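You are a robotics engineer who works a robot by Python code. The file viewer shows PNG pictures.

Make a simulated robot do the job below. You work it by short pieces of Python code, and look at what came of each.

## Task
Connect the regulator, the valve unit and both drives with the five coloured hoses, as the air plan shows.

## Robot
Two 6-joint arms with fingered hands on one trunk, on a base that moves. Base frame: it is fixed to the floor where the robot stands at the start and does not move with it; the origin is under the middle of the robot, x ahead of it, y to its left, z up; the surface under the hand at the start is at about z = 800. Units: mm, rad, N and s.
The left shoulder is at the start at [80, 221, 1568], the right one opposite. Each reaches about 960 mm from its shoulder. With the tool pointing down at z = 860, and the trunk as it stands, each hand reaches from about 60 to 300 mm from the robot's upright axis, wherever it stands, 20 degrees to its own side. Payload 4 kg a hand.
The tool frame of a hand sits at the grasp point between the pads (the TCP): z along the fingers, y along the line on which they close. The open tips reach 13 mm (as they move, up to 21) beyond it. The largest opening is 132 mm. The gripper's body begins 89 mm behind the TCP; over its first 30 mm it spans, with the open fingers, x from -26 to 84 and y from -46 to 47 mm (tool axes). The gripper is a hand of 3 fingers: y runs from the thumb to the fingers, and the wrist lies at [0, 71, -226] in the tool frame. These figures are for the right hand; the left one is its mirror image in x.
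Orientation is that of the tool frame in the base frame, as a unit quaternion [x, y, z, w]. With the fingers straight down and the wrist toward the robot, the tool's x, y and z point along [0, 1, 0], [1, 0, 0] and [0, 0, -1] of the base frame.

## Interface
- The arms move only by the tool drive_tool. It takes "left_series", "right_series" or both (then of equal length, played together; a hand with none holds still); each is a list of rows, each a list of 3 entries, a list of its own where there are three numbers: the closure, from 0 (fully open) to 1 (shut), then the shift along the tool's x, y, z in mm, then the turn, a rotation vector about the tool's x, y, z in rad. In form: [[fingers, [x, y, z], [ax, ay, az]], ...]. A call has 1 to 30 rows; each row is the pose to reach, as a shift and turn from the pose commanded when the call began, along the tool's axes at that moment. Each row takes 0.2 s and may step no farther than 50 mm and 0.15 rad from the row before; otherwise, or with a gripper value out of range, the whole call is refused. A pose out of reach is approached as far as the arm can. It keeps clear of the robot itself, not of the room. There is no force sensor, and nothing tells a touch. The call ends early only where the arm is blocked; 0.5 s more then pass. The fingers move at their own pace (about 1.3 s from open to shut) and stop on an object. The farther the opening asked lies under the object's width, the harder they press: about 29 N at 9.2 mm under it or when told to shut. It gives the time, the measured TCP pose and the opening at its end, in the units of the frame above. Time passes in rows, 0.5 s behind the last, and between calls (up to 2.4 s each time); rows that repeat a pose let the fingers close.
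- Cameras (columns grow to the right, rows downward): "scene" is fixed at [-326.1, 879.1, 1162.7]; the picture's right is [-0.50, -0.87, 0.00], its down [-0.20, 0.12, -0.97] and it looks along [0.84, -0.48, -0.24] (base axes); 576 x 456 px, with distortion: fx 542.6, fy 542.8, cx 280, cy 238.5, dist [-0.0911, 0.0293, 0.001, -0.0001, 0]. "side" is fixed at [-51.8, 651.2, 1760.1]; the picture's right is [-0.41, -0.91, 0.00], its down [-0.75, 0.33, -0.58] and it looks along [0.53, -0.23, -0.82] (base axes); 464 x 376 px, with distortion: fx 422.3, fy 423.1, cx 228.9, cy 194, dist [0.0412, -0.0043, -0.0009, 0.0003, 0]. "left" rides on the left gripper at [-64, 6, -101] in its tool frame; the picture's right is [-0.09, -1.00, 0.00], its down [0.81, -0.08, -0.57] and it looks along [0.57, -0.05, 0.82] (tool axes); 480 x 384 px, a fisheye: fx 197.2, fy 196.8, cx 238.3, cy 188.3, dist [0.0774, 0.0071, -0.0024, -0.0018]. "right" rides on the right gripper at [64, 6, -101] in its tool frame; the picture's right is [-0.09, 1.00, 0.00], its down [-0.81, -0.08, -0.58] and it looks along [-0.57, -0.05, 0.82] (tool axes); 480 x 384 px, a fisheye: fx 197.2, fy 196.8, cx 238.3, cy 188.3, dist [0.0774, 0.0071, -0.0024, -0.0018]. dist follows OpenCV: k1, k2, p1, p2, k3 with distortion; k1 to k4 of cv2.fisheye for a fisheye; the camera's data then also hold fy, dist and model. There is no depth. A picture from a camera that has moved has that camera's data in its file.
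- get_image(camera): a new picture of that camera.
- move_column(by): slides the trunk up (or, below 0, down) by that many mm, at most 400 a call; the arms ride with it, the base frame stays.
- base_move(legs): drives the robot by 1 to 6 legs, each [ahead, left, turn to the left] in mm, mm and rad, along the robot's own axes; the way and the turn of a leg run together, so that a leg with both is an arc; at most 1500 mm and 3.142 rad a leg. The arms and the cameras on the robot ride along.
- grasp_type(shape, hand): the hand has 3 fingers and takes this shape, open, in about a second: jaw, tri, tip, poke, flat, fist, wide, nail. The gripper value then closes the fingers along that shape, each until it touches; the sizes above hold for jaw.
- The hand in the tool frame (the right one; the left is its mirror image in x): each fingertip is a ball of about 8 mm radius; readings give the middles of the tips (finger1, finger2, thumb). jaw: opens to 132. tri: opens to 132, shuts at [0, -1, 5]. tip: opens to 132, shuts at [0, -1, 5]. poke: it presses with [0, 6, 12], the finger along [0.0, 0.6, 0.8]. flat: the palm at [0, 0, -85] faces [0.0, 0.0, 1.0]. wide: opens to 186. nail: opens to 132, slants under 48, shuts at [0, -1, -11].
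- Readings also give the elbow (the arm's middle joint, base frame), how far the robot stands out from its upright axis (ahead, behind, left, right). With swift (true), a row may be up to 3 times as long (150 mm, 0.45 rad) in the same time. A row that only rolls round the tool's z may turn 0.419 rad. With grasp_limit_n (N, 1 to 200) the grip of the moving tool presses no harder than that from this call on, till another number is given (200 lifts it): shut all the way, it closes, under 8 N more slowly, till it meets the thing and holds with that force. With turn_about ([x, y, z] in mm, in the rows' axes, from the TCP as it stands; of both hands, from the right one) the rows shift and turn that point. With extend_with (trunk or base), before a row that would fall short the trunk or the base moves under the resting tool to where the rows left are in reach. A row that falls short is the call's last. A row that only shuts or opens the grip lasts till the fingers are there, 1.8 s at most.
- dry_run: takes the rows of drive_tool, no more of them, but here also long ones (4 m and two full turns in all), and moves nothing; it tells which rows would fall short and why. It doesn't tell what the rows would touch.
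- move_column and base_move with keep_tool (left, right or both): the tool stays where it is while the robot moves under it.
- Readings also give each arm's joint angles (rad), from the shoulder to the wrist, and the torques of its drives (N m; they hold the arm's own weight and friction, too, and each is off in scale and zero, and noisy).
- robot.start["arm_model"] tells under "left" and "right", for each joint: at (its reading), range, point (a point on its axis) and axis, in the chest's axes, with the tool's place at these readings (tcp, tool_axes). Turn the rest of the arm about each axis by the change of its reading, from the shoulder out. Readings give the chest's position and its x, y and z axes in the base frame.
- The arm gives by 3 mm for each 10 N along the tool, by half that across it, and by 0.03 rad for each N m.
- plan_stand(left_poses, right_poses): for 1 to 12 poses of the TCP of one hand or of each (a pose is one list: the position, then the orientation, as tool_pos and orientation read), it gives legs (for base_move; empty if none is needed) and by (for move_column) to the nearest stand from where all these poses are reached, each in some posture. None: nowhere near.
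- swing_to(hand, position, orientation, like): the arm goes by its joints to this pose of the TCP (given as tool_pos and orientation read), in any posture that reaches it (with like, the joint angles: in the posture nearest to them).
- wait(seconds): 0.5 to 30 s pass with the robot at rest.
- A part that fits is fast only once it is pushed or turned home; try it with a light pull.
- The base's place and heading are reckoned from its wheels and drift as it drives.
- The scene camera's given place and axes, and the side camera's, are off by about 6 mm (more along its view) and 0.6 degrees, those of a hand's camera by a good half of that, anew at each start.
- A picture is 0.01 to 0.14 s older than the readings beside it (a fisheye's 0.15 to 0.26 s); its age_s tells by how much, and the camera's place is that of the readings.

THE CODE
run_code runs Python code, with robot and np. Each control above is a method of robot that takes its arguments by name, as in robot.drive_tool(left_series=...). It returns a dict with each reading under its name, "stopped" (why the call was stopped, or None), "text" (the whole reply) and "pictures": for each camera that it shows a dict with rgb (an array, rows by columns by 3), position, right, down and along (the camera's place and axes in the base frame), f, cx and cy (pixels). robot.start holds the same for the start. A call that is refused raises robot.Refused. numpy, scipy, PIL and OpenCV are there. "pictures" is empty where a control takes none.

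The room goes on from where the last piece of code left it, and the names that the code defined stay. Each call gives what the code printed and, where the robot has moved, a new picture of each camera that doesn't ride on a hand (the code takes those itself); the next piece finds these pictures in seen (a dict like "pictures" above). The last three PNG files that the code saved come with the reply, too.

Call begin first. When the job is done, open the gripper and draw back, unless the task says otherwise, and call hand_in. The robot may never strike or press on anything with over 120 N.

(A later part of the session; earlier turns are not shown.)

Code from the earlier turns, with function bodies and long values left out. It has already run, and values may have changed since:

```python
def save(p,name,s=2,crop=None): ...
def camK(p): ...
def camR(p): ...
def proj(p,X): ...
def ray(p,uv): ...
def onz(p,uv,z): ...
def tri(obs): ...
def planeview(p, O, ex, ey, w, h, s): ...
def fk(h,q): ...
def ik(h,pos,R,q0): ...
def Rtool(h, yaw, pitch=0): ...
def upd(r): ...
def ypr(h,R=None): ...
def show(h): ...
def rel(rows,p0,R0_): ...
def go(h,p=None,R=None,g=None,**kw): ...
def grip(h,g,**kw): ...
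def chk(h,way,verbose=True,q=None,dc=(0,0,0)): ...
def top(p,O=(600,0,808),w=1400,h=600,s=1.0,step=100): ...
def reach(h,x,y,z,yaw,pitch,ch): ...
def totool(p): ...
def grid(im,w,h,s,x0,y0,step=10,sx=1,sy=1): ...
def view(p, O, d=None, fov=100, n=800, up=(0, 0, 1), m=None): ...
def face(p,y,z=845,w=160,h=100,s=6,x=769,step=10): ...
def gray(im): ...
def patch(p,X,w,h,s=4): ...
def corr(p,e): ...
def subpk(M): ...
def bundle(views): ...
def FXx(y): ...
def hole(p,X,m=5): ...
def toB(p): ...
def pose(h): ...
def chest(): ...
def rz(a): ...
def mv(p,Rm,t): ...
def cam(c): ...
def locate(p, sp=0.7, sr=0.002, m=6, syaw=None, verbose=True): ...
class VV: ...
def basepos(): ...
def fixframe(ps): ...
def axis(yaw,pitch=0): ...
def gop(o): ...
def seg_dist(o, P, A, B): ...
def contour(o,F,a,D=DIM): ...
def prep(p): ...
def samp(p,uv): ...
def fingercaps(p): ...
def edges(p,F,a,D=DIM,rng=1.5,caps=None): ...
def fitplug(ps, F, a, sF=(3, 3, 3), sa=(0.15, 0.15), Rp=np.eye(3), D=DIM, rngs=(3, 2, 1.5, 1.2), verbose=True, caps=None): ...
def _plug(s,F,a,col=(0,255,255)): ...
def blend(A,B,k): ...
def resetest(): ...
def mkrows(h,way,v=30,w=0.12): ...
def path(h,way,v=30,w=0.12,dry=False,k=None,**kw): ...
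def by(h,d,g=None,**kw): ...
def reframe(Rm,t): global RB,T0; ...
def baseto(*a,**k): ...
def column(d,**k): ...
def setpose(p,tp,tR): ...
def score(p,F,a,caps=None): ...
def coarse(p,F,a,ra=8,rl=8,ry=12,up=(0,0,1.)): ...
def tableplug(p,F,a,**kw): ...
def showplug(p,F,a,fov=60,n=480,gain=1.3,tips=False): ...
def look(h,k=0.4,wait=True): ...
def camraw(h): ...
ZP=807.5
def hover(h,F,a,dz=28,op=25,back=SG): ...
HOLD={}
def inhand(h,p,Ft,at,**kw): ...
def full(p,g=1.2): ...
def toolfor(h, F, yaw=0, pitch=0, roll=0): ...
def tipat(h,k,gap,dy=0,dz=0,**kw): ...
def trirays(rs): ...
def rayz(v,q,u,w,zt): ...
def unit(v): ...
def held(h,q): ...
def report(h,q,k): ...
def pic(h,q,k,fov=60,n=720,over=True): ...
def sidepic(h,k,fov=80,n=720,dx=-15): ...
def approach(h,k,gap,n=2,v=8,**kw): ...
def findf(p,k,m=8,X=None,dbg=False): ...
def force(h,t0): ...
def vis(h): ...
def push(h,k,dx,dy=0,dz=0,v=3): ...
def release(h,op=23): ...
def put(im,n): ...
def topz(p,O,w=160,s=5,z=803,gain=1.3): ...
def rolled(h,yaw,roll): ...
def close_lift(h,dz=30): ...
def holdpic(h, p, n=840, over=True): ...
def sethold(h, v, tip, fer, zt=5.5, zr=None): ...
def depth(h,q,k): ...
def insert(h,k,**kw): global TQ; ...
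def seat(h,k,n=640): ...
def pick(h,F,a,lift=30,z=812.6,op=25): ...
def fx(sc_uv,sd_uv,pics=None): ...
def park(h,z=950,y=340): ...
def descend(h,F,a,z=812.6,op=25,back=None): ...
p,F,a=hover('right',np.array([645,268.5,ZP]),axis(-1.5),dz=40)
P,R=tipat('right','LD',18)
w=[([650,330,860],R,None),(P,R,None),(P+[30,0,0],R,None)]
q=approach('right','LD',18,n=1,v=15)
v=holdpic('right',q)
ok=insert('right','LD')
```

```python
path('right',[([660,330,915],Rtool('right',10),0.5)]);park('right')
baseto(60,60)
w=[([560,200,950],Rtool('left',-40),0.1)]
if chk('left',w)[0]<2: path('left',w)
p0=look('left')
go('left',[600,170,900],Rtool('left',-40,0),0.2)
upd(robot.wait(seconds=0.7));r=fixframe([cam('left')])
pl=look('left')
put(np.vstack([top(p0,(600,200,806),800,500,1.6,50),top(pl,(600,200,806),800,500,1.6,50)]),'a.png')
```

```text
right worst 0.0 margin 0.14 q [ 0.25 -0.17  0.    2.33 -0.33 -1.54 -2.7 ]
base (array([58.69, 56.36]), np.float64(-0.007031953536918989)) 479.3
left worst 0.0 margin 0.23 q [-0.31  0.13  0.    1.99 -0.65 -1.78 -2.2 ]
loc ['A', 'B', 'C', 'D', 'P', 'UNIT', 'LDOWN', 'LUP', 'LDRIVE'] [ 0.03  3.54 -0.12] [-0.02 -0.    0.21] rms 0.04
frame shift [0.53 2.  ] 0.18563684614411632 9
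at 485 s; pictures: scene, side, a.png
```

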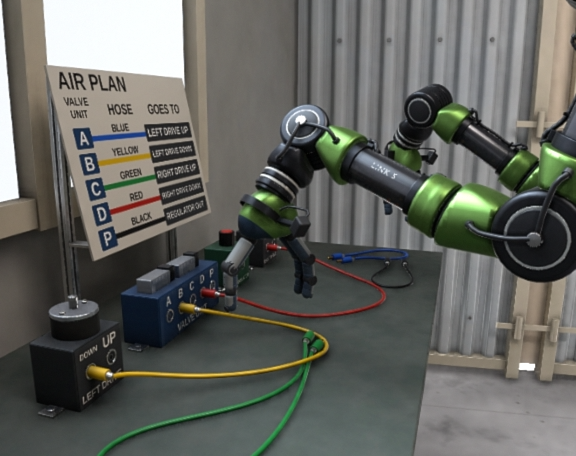

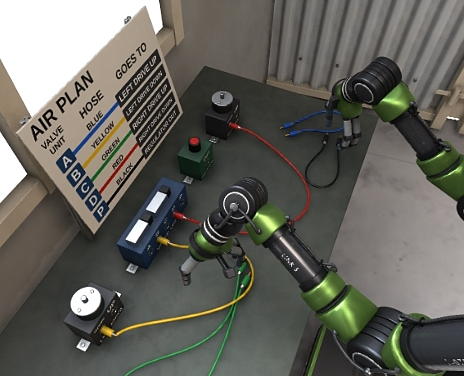

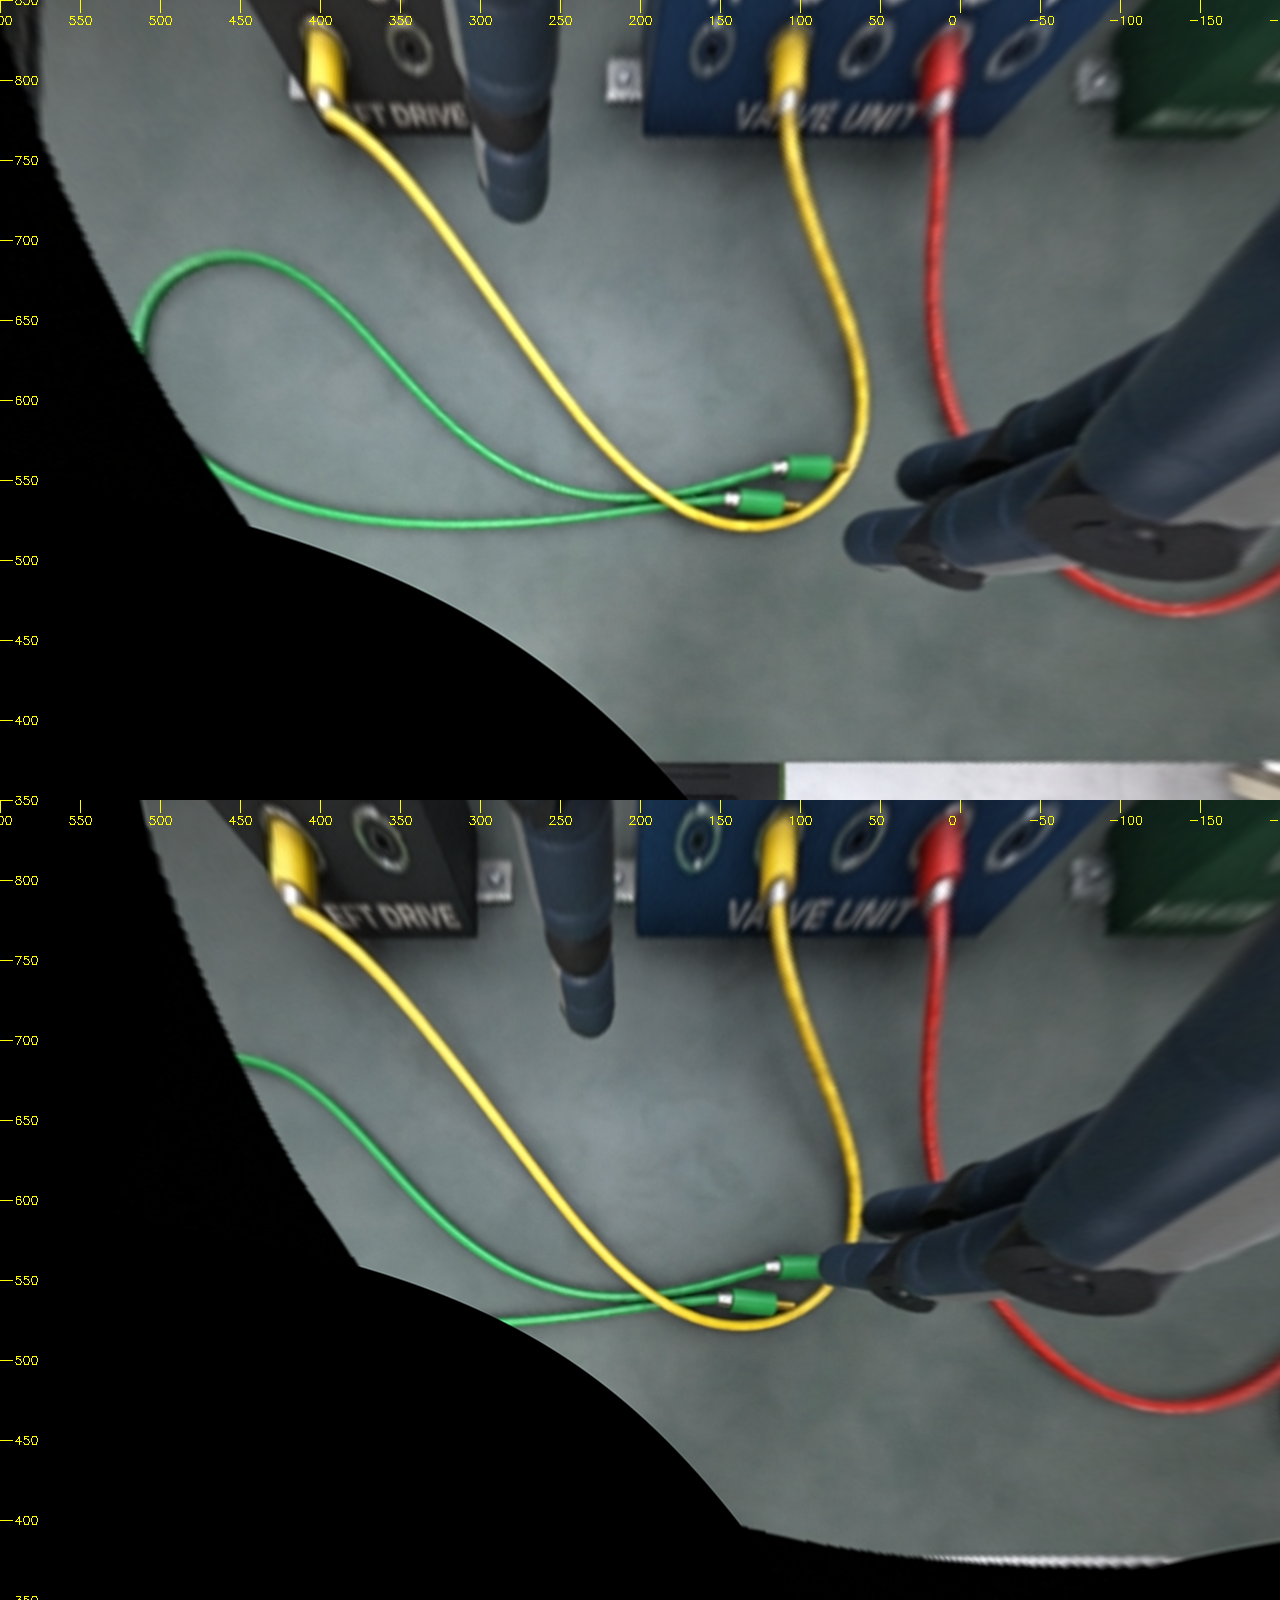

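```python
w=[([520,110,930],Rtool('left',-70),0.5)]
if chk('left',w)[0]<2: path('left',w)
baseto(60,-400)
p=look('left');put(topz(p,(500,-380),300,3,803,1.6),'b.png')
w=[([500,-370,880],Rtool('left',-85),0.6)]
if chk('left',w)[0]<2: path('left',w)
p=look('left');put(topz(p,(480,-390),160,5,806,1.8),'a.png')
```

```text
left worst 0.0 margin 0.37 q [-0.54  0.04  0.    2.05 -0.52 -1.6  -2.4 ]
base (array([  60.45, -399.65]), np.float64(-0.00779197935868603)) 489.1
left worst 0.0 margin 0.5 q [-0.58 -0.05  0.    1.99 -0.42 -1.38 -2.5 ]
at 491 s; pictures: scene, side, b.png, a.png
```

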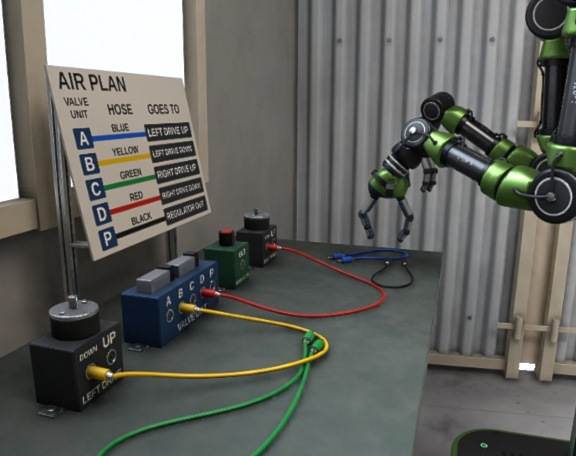

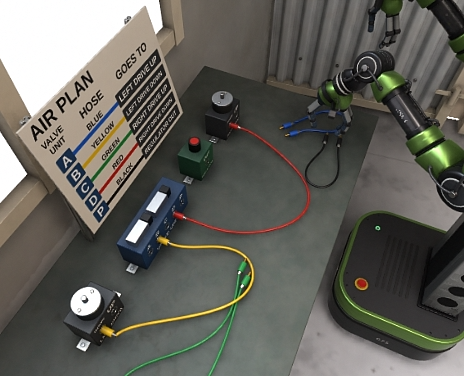

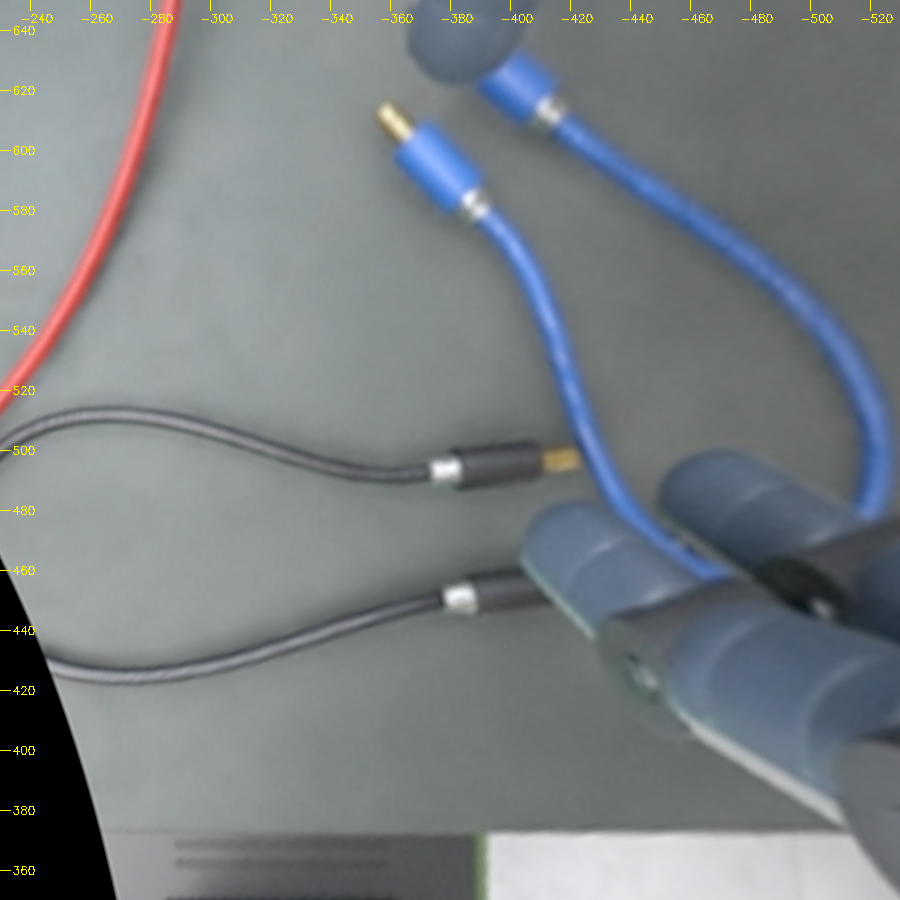

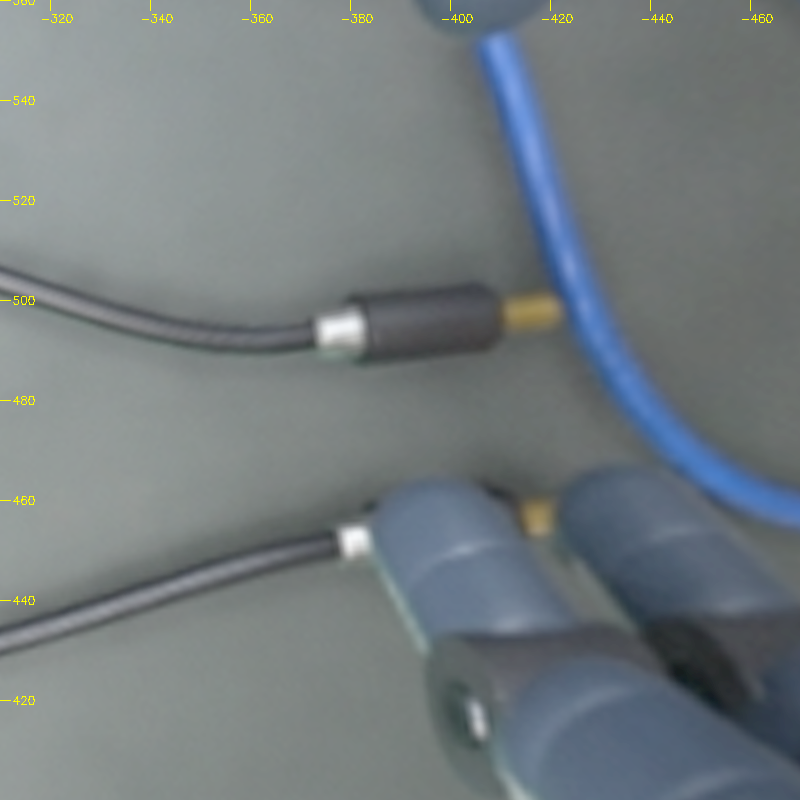

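```python
def showplug(p,F,a,fov=60,n=480,gain=1.5,tips=False):
    v=VV(p,F-10*a,fov,n,a,gain);v.plug(F,a)
    if tips: v.tips()
    return v.im
p,F,a=hover('left',np.array([497,-406,ZP]),axis(-84),dz=30,op=24)
put(np.hstack([showplug(p,F,a,70,840,1.8),VV(p,F-10*a,70,840,a,1.8).im]),'a.png')
```

```text
left worst 0.0 margin 0.61 q [-0.63 -0.06  0.    1.88 -0.47 -1.29 -2.39]
plug F [ 495.87 -406.97  807.6 ] yaw -83.6 pitch 0.4 n 54 med 0.2
at 493 s; pictures: scene, side, a.png
```

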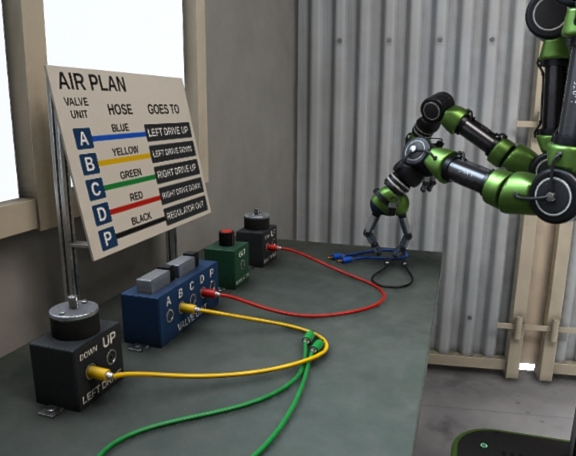

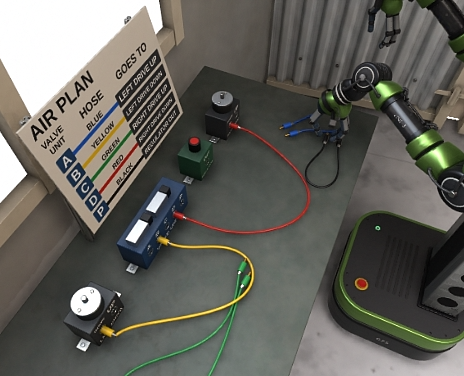

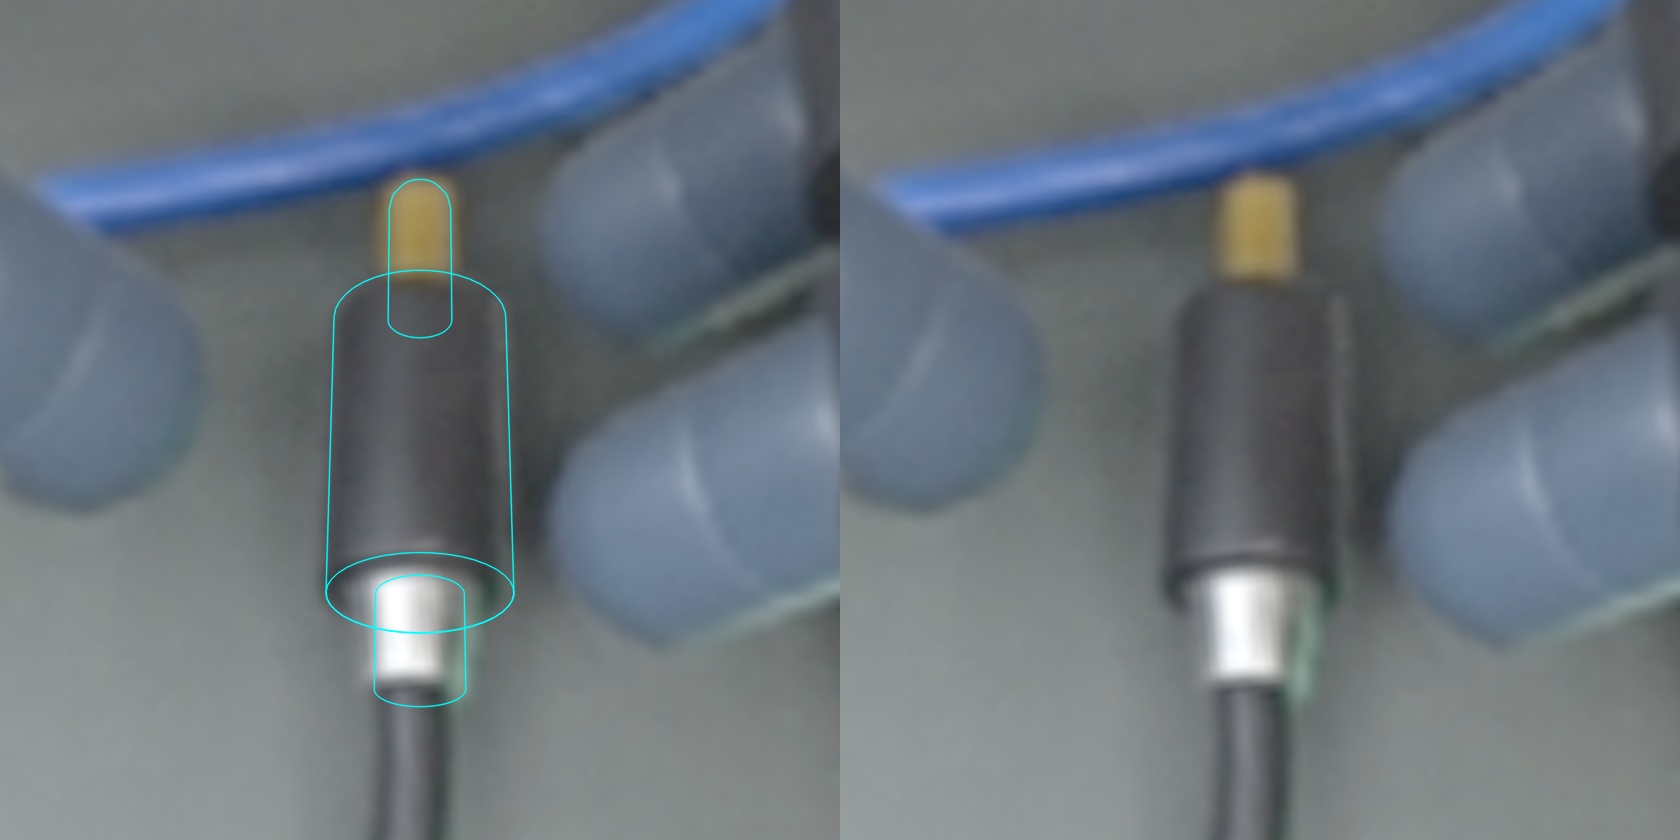

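```python
v=pick('left',F,a,lift=30,op=24,z=812.3)
```

```text
left worst 0.0 margin 0.63 q [-0.64 -0.06  0.    1.86 -0.47 -1.28 -2.37]
plug F [ 496.05 -405.93  807.71] yaw -83.1 pitch 0.8 n 46 med 0.19
plug F [ 496.1  -406.37  807.76] yaw -83.3 pitch 0.2 n 51 med 0.3
left t 495.6 pos [ 494.57 -387.85  815.2 ] ypr [-83.13  -0.06   2.07] open 24.1 q [-0.66 -0.09  0.    1.82 -0.53 -1.22 -2.3 ]
in tool [19.37  0.56  6.12] [ 1.  0. -0.] tips [[-11.6, 19.0, 4.6], [12.1, 18.7, 4.6], [0.0, -21.9, 3.6]]
open 11.2 tips [[-12.0, 12.4, 5.5], [11.2, 14.2, 5.4], [0.9, -9.7, 2.2]]
at 499 s; pictures: scene, side, a.png
```

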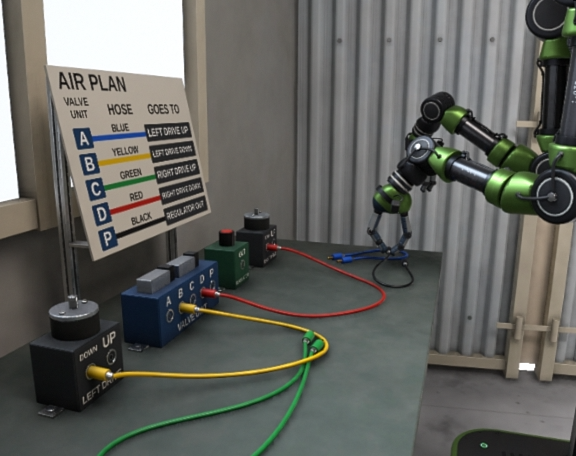

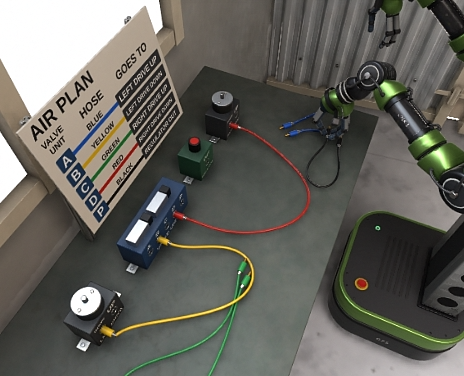

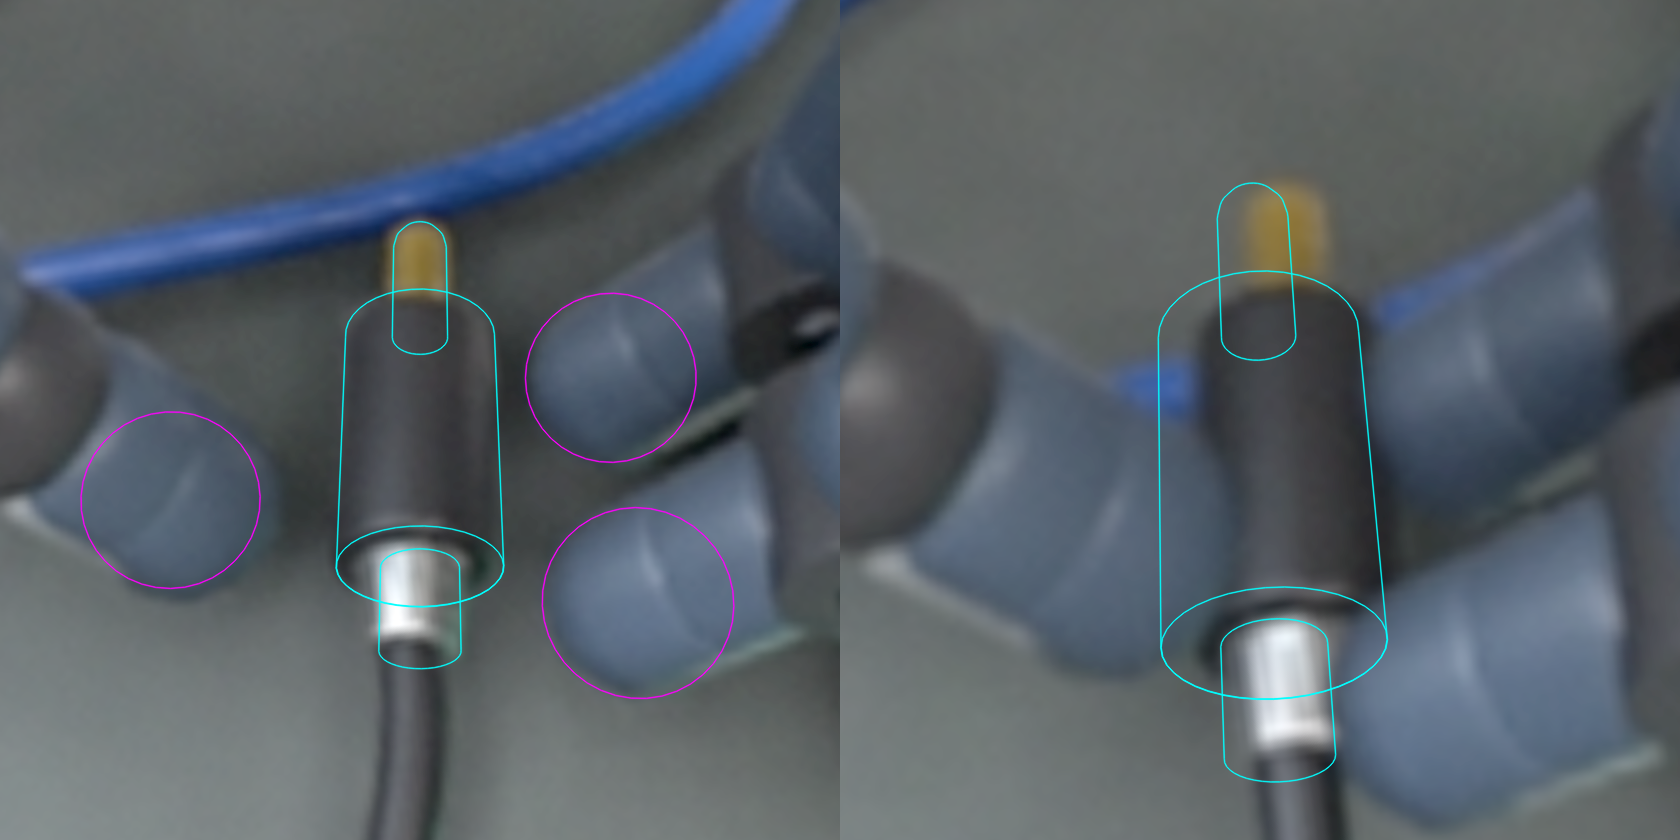

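```python
sethold('left',v,(1287-840,182),(1294-840,748),6.0)
w=[([560,-380,930],Rtool('left',-65),None),([650,-290,950],Rtool('left',-25),None)]
if chk('left',w)[0]<2: path('left',w,v=18)
w=[([680,-170,900],Rtool('left',-5),None)]
if chk('left',w)[0]<2: path('left',w,v=18)
baseto(60,-225);upd(robot.wait(seconds=0.7));fixframe([cam('left')])
q=approach('left','P',18,n=1,v=12)
v=holdpic('left',q);put(np.hstack([v.im,holdpic('left',q,over=False).im]),'a.png');put(full(q),'b.png')
```

```text
hold [20.12  2.16  6.  ] [1.0, -0.005, -0.0] length 49.9
left worst 0.0 margin 0.16 q [-0.34  0.41  0.    1.59 -0.73 -1.84 -1.93]
left worst 0.0 margin 0.18 q [-0.1   0.45  0.    1.39 -0.72 -1.79 -1.73]
base (array([  62.85, -227.4 ]), np.float64(0.005208020641313982)) 506.5
loc ['A', 'D', 'P'] [-3.31  1.73  0.05] [ 0.03 -0.    0.19] rms 0.06
frame shift [-2.67  0.22] 0.1630668182622357 3
loc ['A', 'B', 'D', 'P', 'OUT', 'REG'] [ 0.34 -0.85  0.52] [ 0.16  0.01 -0.05] rms 0.08
tip-port [-17.75  -1.26   0.6 ] yaw -0.1 pitch -0.0 open 11.0 tips [[-12.0, 12.4, 5.5], [11.2, 14.2, 5.4], [0.3, -8.3, 1.7]]
at 509 s; pictures: scene, side, a.png, b.png
```

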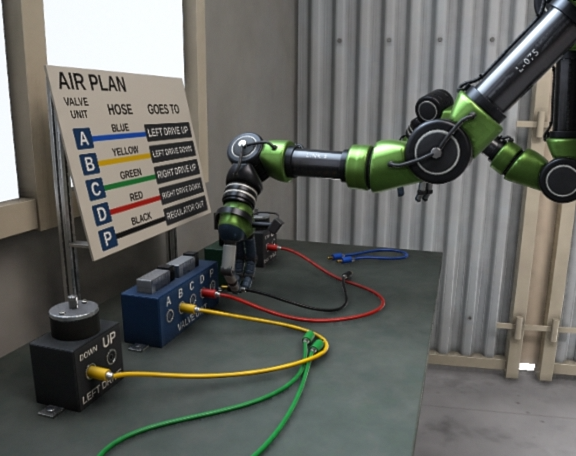

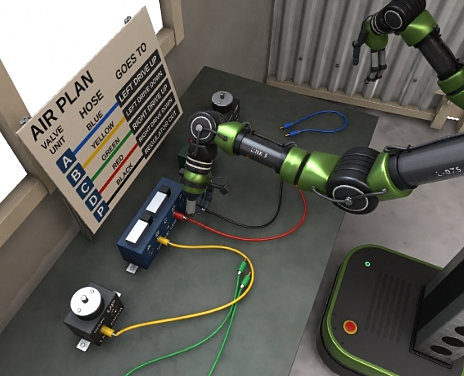

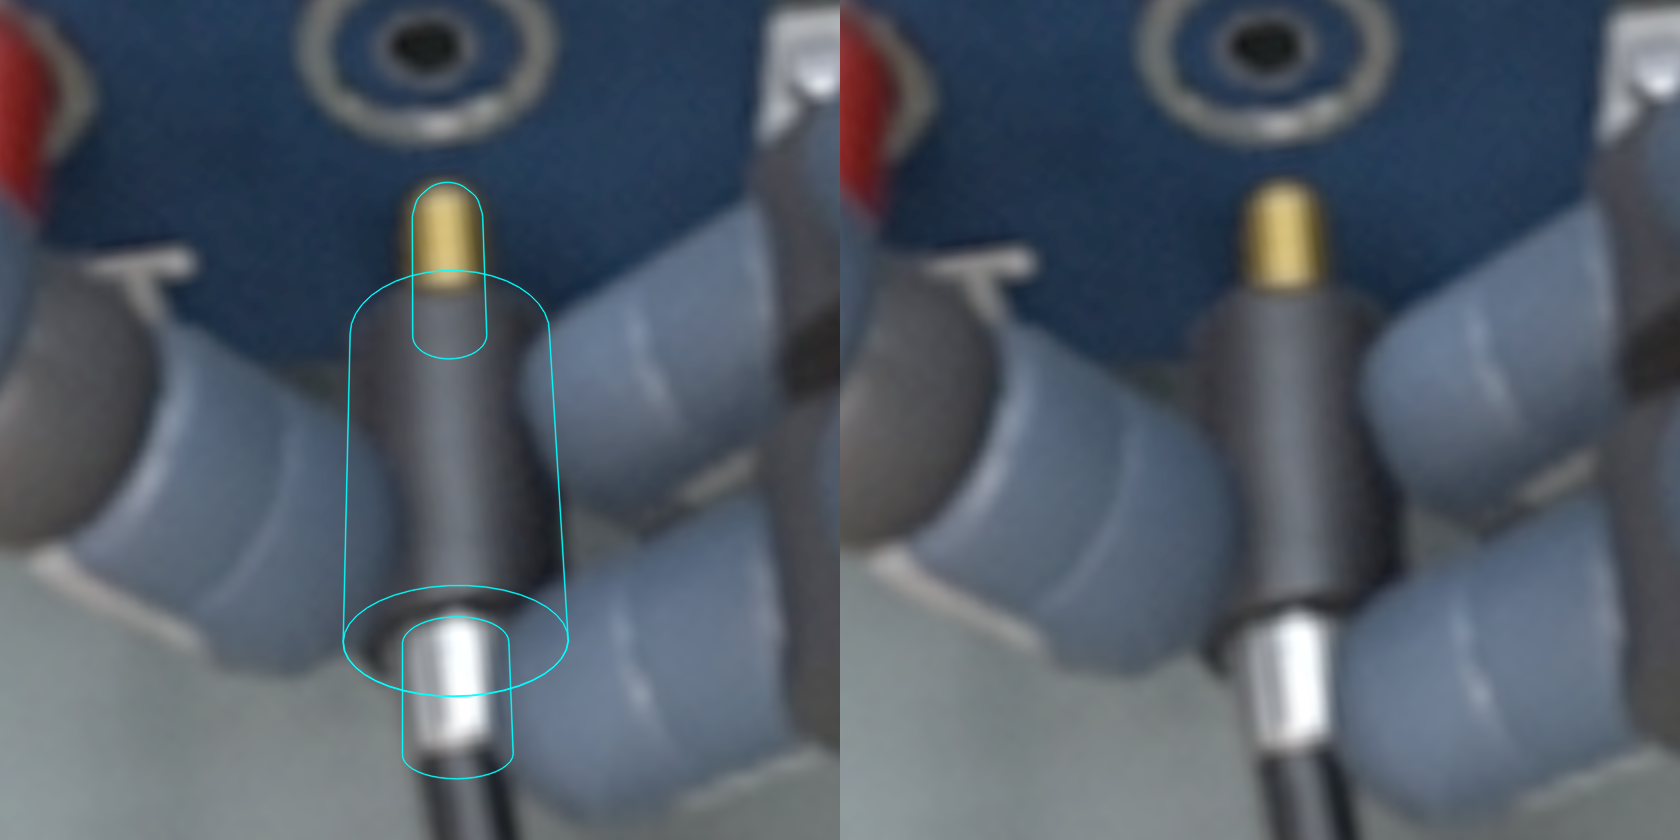

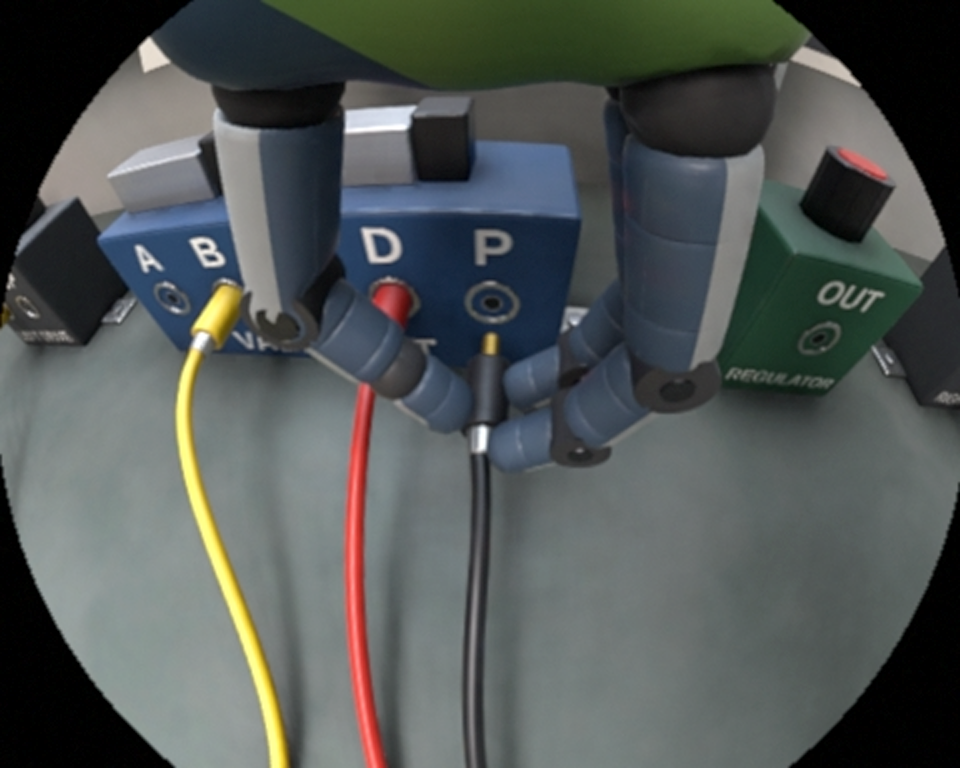

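```python
HOLD['left']=(HOLD['left'][0]+[-0.5,-0.1,0],unit([1,-0.01,0]))
ok=insert('left','P')
if ok: release('left',21);put(seat('left','P'),'b.png')
```

```text
loc ['A', 'B', 'D', 'P', 'VAL', 'OUT', 'REG'] [-0.33 -0.64 -0.02] [-0.05 -0.    0.1 ] rms 0.08
tip-port [-3.48 -0.35  0.06] yaw 0.2 pitch -0.0 open 11.0 tips [[-12.0, 12.4, 5.5], [11.2, 14.2, 5.4], [0.3, -8.3, 1.7]]
loc ['A', 'B', 'D', 'P', 'VAL', 'OUT', 'REG'] [-0.37 -0.21  0.01] [-0.05  0.    0.1 ] rms 0.09
tip-port [-3.58  0.09  0.06] yaw 0.2 pitch -0.0 open 11.0 tips [[-12.0, 12.4, 5.5], [11.2, 14.2, 5.4], [0.3, -8.3, 1.7]]
loc ['A', 'B', 'D', 'P', 'VAL', 'OUT', 'REG'] [-0.56 -0.12  0.16] [ 0.    0.01 -0.02] rms 0.08
tip-port [4.58 0.21 0.21] yaw 0.2 pitch -0.0 open 10.9 tips [[-12.0, 12.4, 5.5], [11.2, 14.2, 5.4], [0.3, -8.3, 1.7]]
behind command [ 0.92 -0.13 -0.18] reading [ 0.43 -0.53  0.08] force [ 4.27 -0.   -1.2 ]
loc ['A', 'B', 'P', 'VAL', 'OUT', 'REG'] [-0.09 -0.69  0.06] [ 0.03  0.01 -0.04] rms 0.06
tip-port [ 9.23  0.32 -0.01] yaw 0.1 pitch -0.4 open 11.0 tips [[-12.0, 12.4, 5.5], [11.2, 14.2, 5.4], [0.3, -8.3, 1.7]]
behind command [ 3.23 -0.27 -0.14] reading [ 3.6  -0.54  0.88] force [10.66 -0.06 -0.72]
loc ['A', 'B', 'P', 'VAL', 'OUT'] [-0.38 -0.88  0.4 ] [ 0.02 -0.01 -0.06] rms 0.05
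tip-port [11.21  0.36 -0.27] yaw 0.1 pitch -0.7 open 11.0 tips [[-12.0, 12.4, 5.5], [11.2, 14.2, 5.4], [0.3, -8.3, 1.7]]
behind command [ 7.21 -0.31 -0.07] reading [ 6.51 -1.84  0.38] force [20.84  0.2  -4.12]
loc ['A', 'B', 'P', 'VAL', 'OUT'] [-0.24 -1.2   0.24] [-0.05 -0.01 -0.04] rms 0.05
tip-port [14.77  0.27 -0.08] yaw -0.1 pitch -0.7 open 11.0 tips [[-12.0, 12.4, 5.5], [11.2, 14.2, 5.4], [0.3, -8.3, 1.7]]
behind command [ 6.15 -0.3  -0.29] reading [ 5.43 -1.4  -0.02] force [17.72 -1.41 -3.03]
--- pull
loc ['A', 'B', 'P', 'VAL', 'OUT'] [ 1.24 -0.04  0.47] [ 0.1  -0.02 -0.09] rms 0.06
tip-port [13.94  0.29  0.61] yaw 0.0 pitch 0.0 open 11.0 tips [[-12.0, 12.4, 5.5], [11.2, 14.2, 5.4], [0.3, -8.3, 1.7]]
behind command [-2.17 -0.27 -0.55] reading [-2.21 -0.92 -0.22] force [-3.55 -1.29 -2.37]
HOME 14.8 PULLED 13.9 with -3.5 N
open 19.9 [[-11.8, 18.8, 4.2], [12.1, 20.1, 5.1], [0.0, -19.2, 4.6]]
loc ['A', 'D', 'P', 'OUT', 'REG'] [-0.04 -0.38 -0.24] [ 0.06  0.02 -0.06] rms 0.09
at 525 s; pictures: scene, side, a.png, b.png
```

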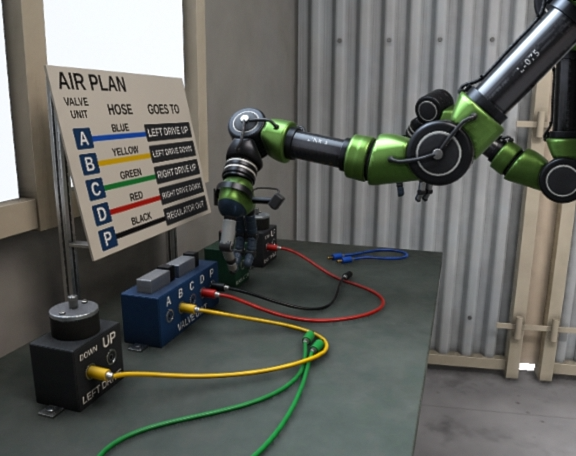

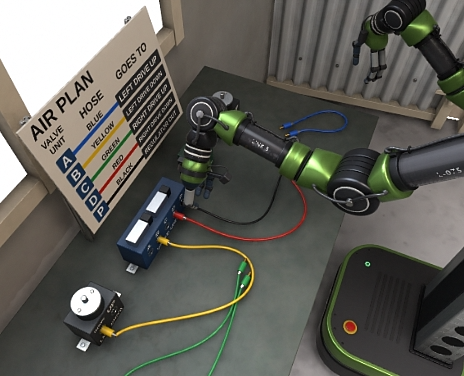

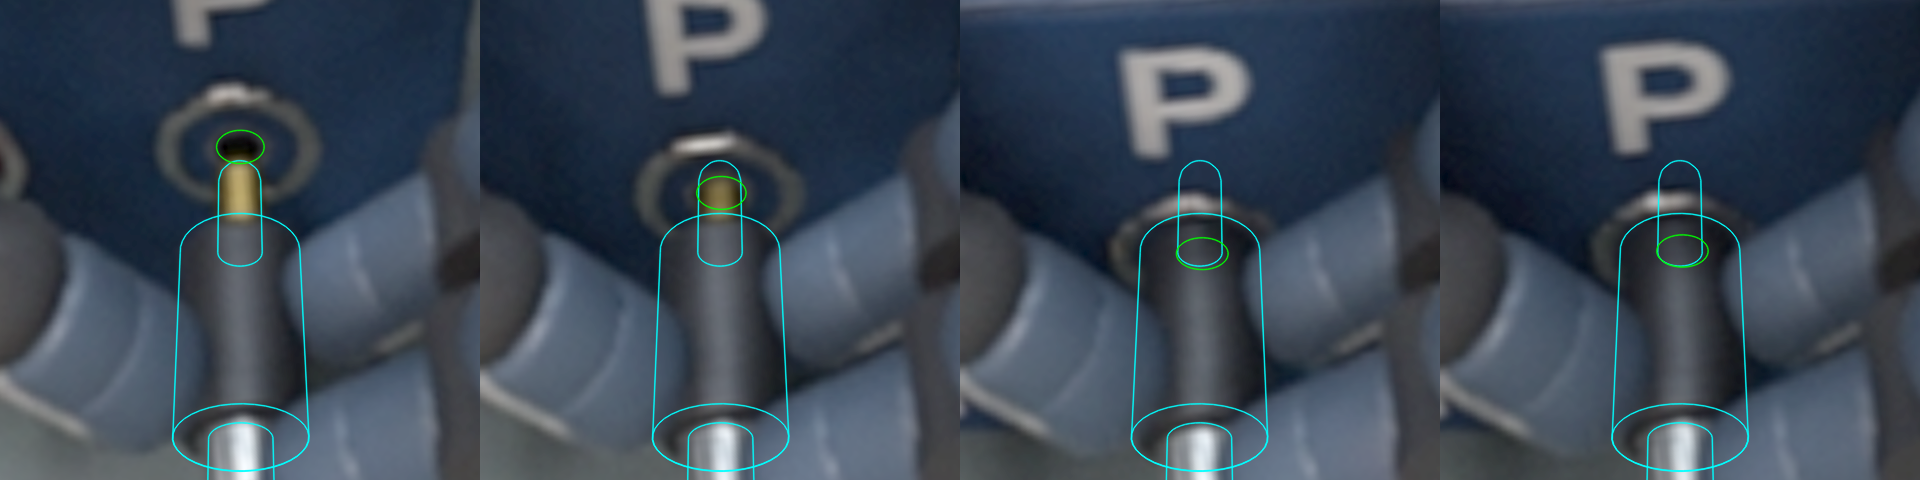

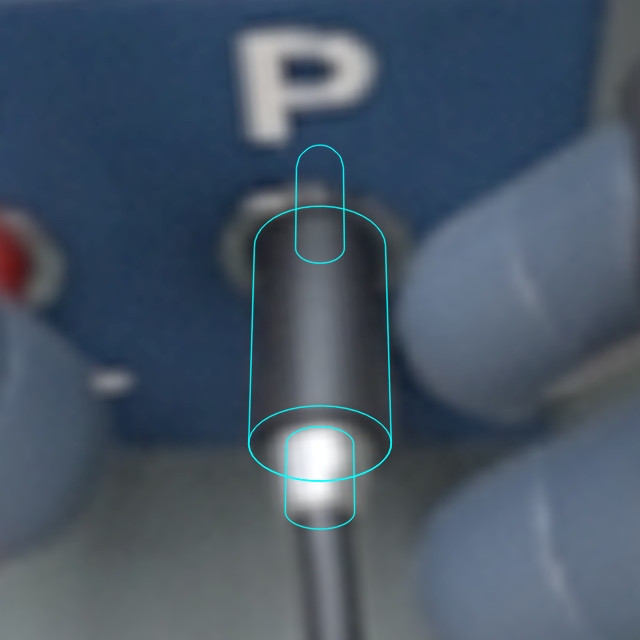

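```python
w=[([660,-30,915],Rtool('left',-20),0.5)]
if chk('left',w)[0]<2: path('left',w)
baseto(60,-370)
w=[([590,-200,890],Rtool('left',-70),0.4)]
if chk('left',w)[0]<2: path('left',w)
upd(robot.wait(seconds=0.7));fixframe([cam('left')])
p=look('left');put(np.hstack([topz(p,(580,-230),200,4,806,1.6),full(p)[:768].repeat(1,0)[np.minimum(np.arange(800),767)]]),'a.png')
```

```text
left worst 0.0 margin 0.26 q [-0.18  0.38  0.    1.53 -0.69 -1.73 -1.92]
base (array([  54.18, -368.27]), np.float64(0.005054073520741276)) 528.4
left worst 0.0 margin 0.36 q [-0.18  0.07  0.    1.88 -0.34 -1.34 -2.64]
loc ['OUT', 'REG', 'RUP', 'RIGHT'] [0.75 1.74 1.03] [-0.13 -0.09  0.16] rms 0.08
frame shift [1.19 1.32] 0.08406455933385562 4
at 532 s; pictures: scene, side, a.png
```

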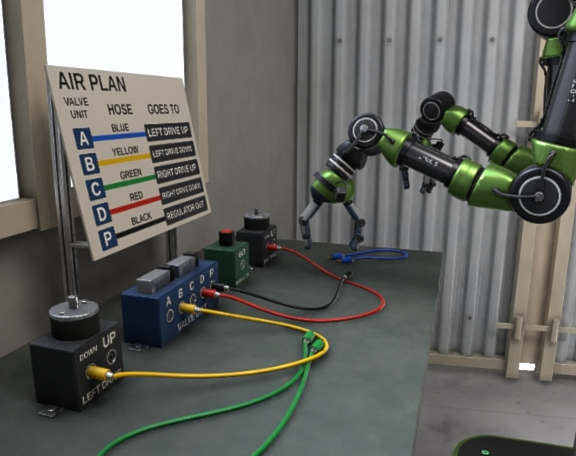

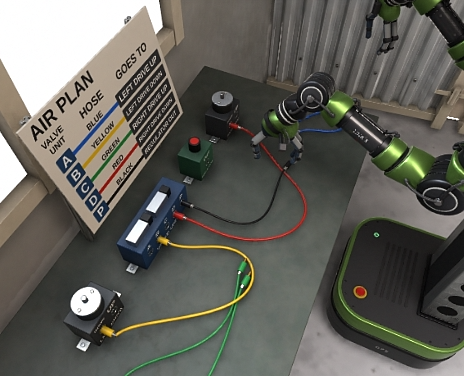

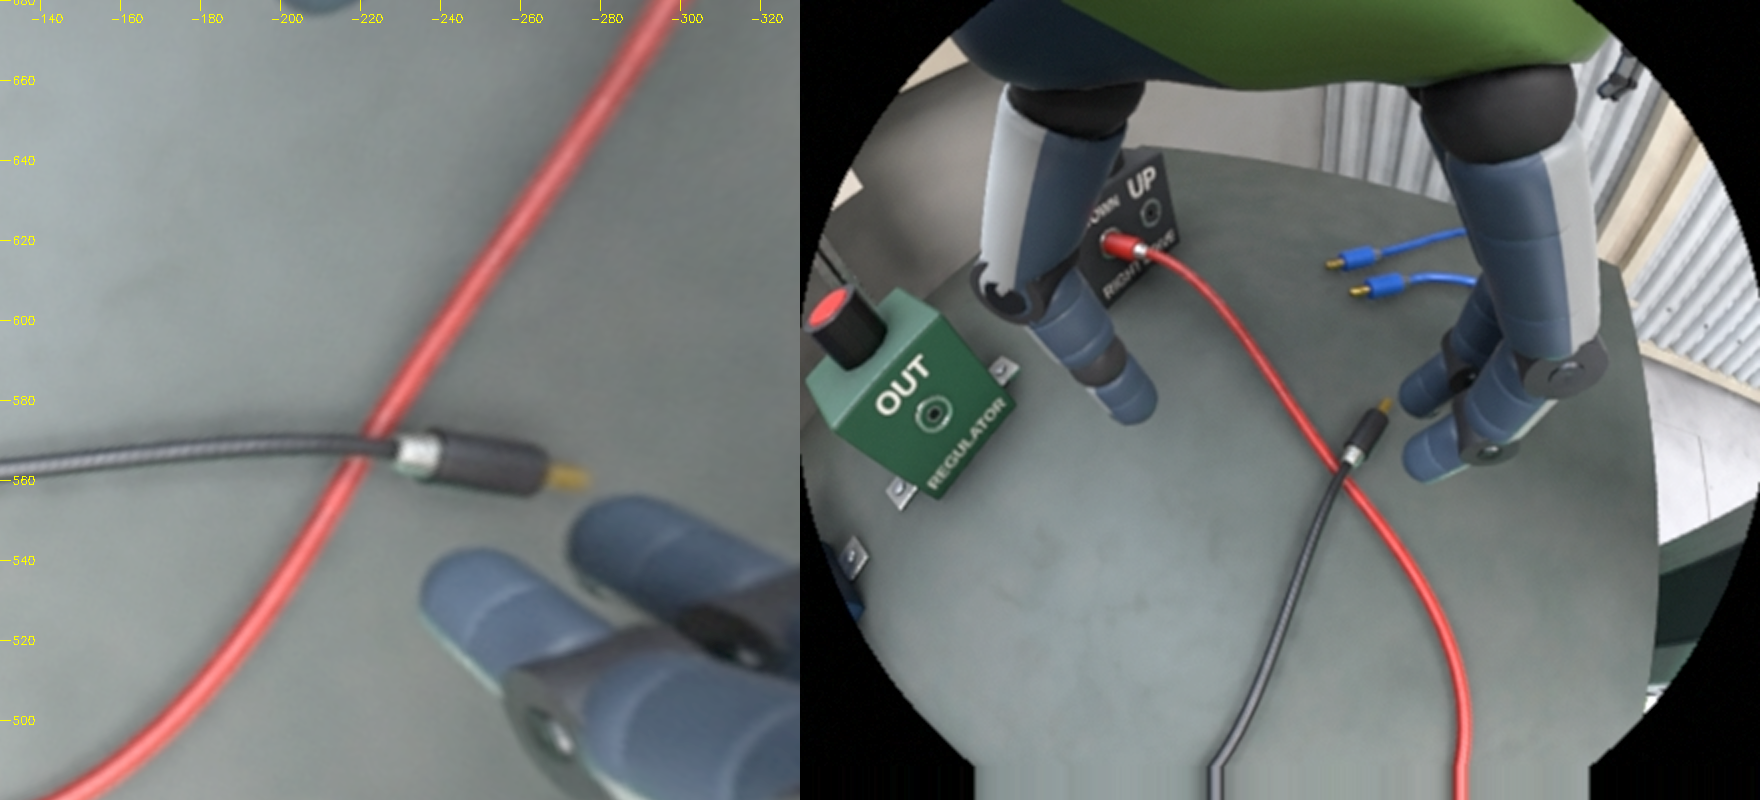

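```python
baseto(60,-310);upd(robot.wait(seconds=0.7));fixframe([cam('left')])
p,F,a=hover('left',np.array([562,-263,ZP]),axis(-98),dz=35,op=22)
put(showplug(p,F,a,70,700,1.8),'b.png')
v=pick('left',F,a,lift=30,op=22,z=812.3)
```

```text
base (array([  62.24, -310.46]), np.float64(-0.0034787231346449232)) 534.0
loc ['REG', 'RDOWN'] [-0.92 -0.21  0.78] [-0.07 -0.06  0.12] rms 0.04
frame shift [-0.51 -0.54] 0.06436695685185702 2
left worst 0.0 margin 0.12 q [-0.38  0.01  0.    1.82 -0.17 -1.15 -2.88]
plug F [ 561.95 -261.83  807.88] yaw -99.7 pitch 1.5 n 55 med 0.33
left worst 0.0 margin 0.08 q [-0.37  0.    0.    1.79 -0.14 -1.11 -2.92]
plug F [ 561.65 -262.14  807.64] yaw -101.0 pitch 0.5 n 47 med 0.18
plug F [ 560.83 -260.73  808.  ] yaw -98.0 pitch 1.4 n 45 med 0.2
left t 539.8 pos [ 564.85 -242.07  814.7 ] ypr [-101.14   -0.27    1.83] open 22.7 q [-0.37 -0.03  0.    1.75 -0.15 -1.01 -2.93]
in tool [19.08  1.17  5.47] [ 1.   -0.06 -0.02] tips [[-11.7, 19.5, 5.2], [11.8, 17.6, 4.8], [0.0, -20.3, 4.3]]
plug F [ 561.05 -259.79  808.22] yaw -97.8 pitch 0.8 n 56 med 0.22
in tool [18.8   0.18  5.95]
plug F [ 561.33 -260.33  808.54] yaw -97.8 pitch 1.2 n 46 med 0.23
in tool [20.66 -1.09  5.89]
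open 11.4 tips [[-12.5, 12.0, 4.8], [12.2, 12.9, 5.0], [-0.4, -11.9, 2.6]]
at 546 s; pictures: scene, side, b.png, a.png
```

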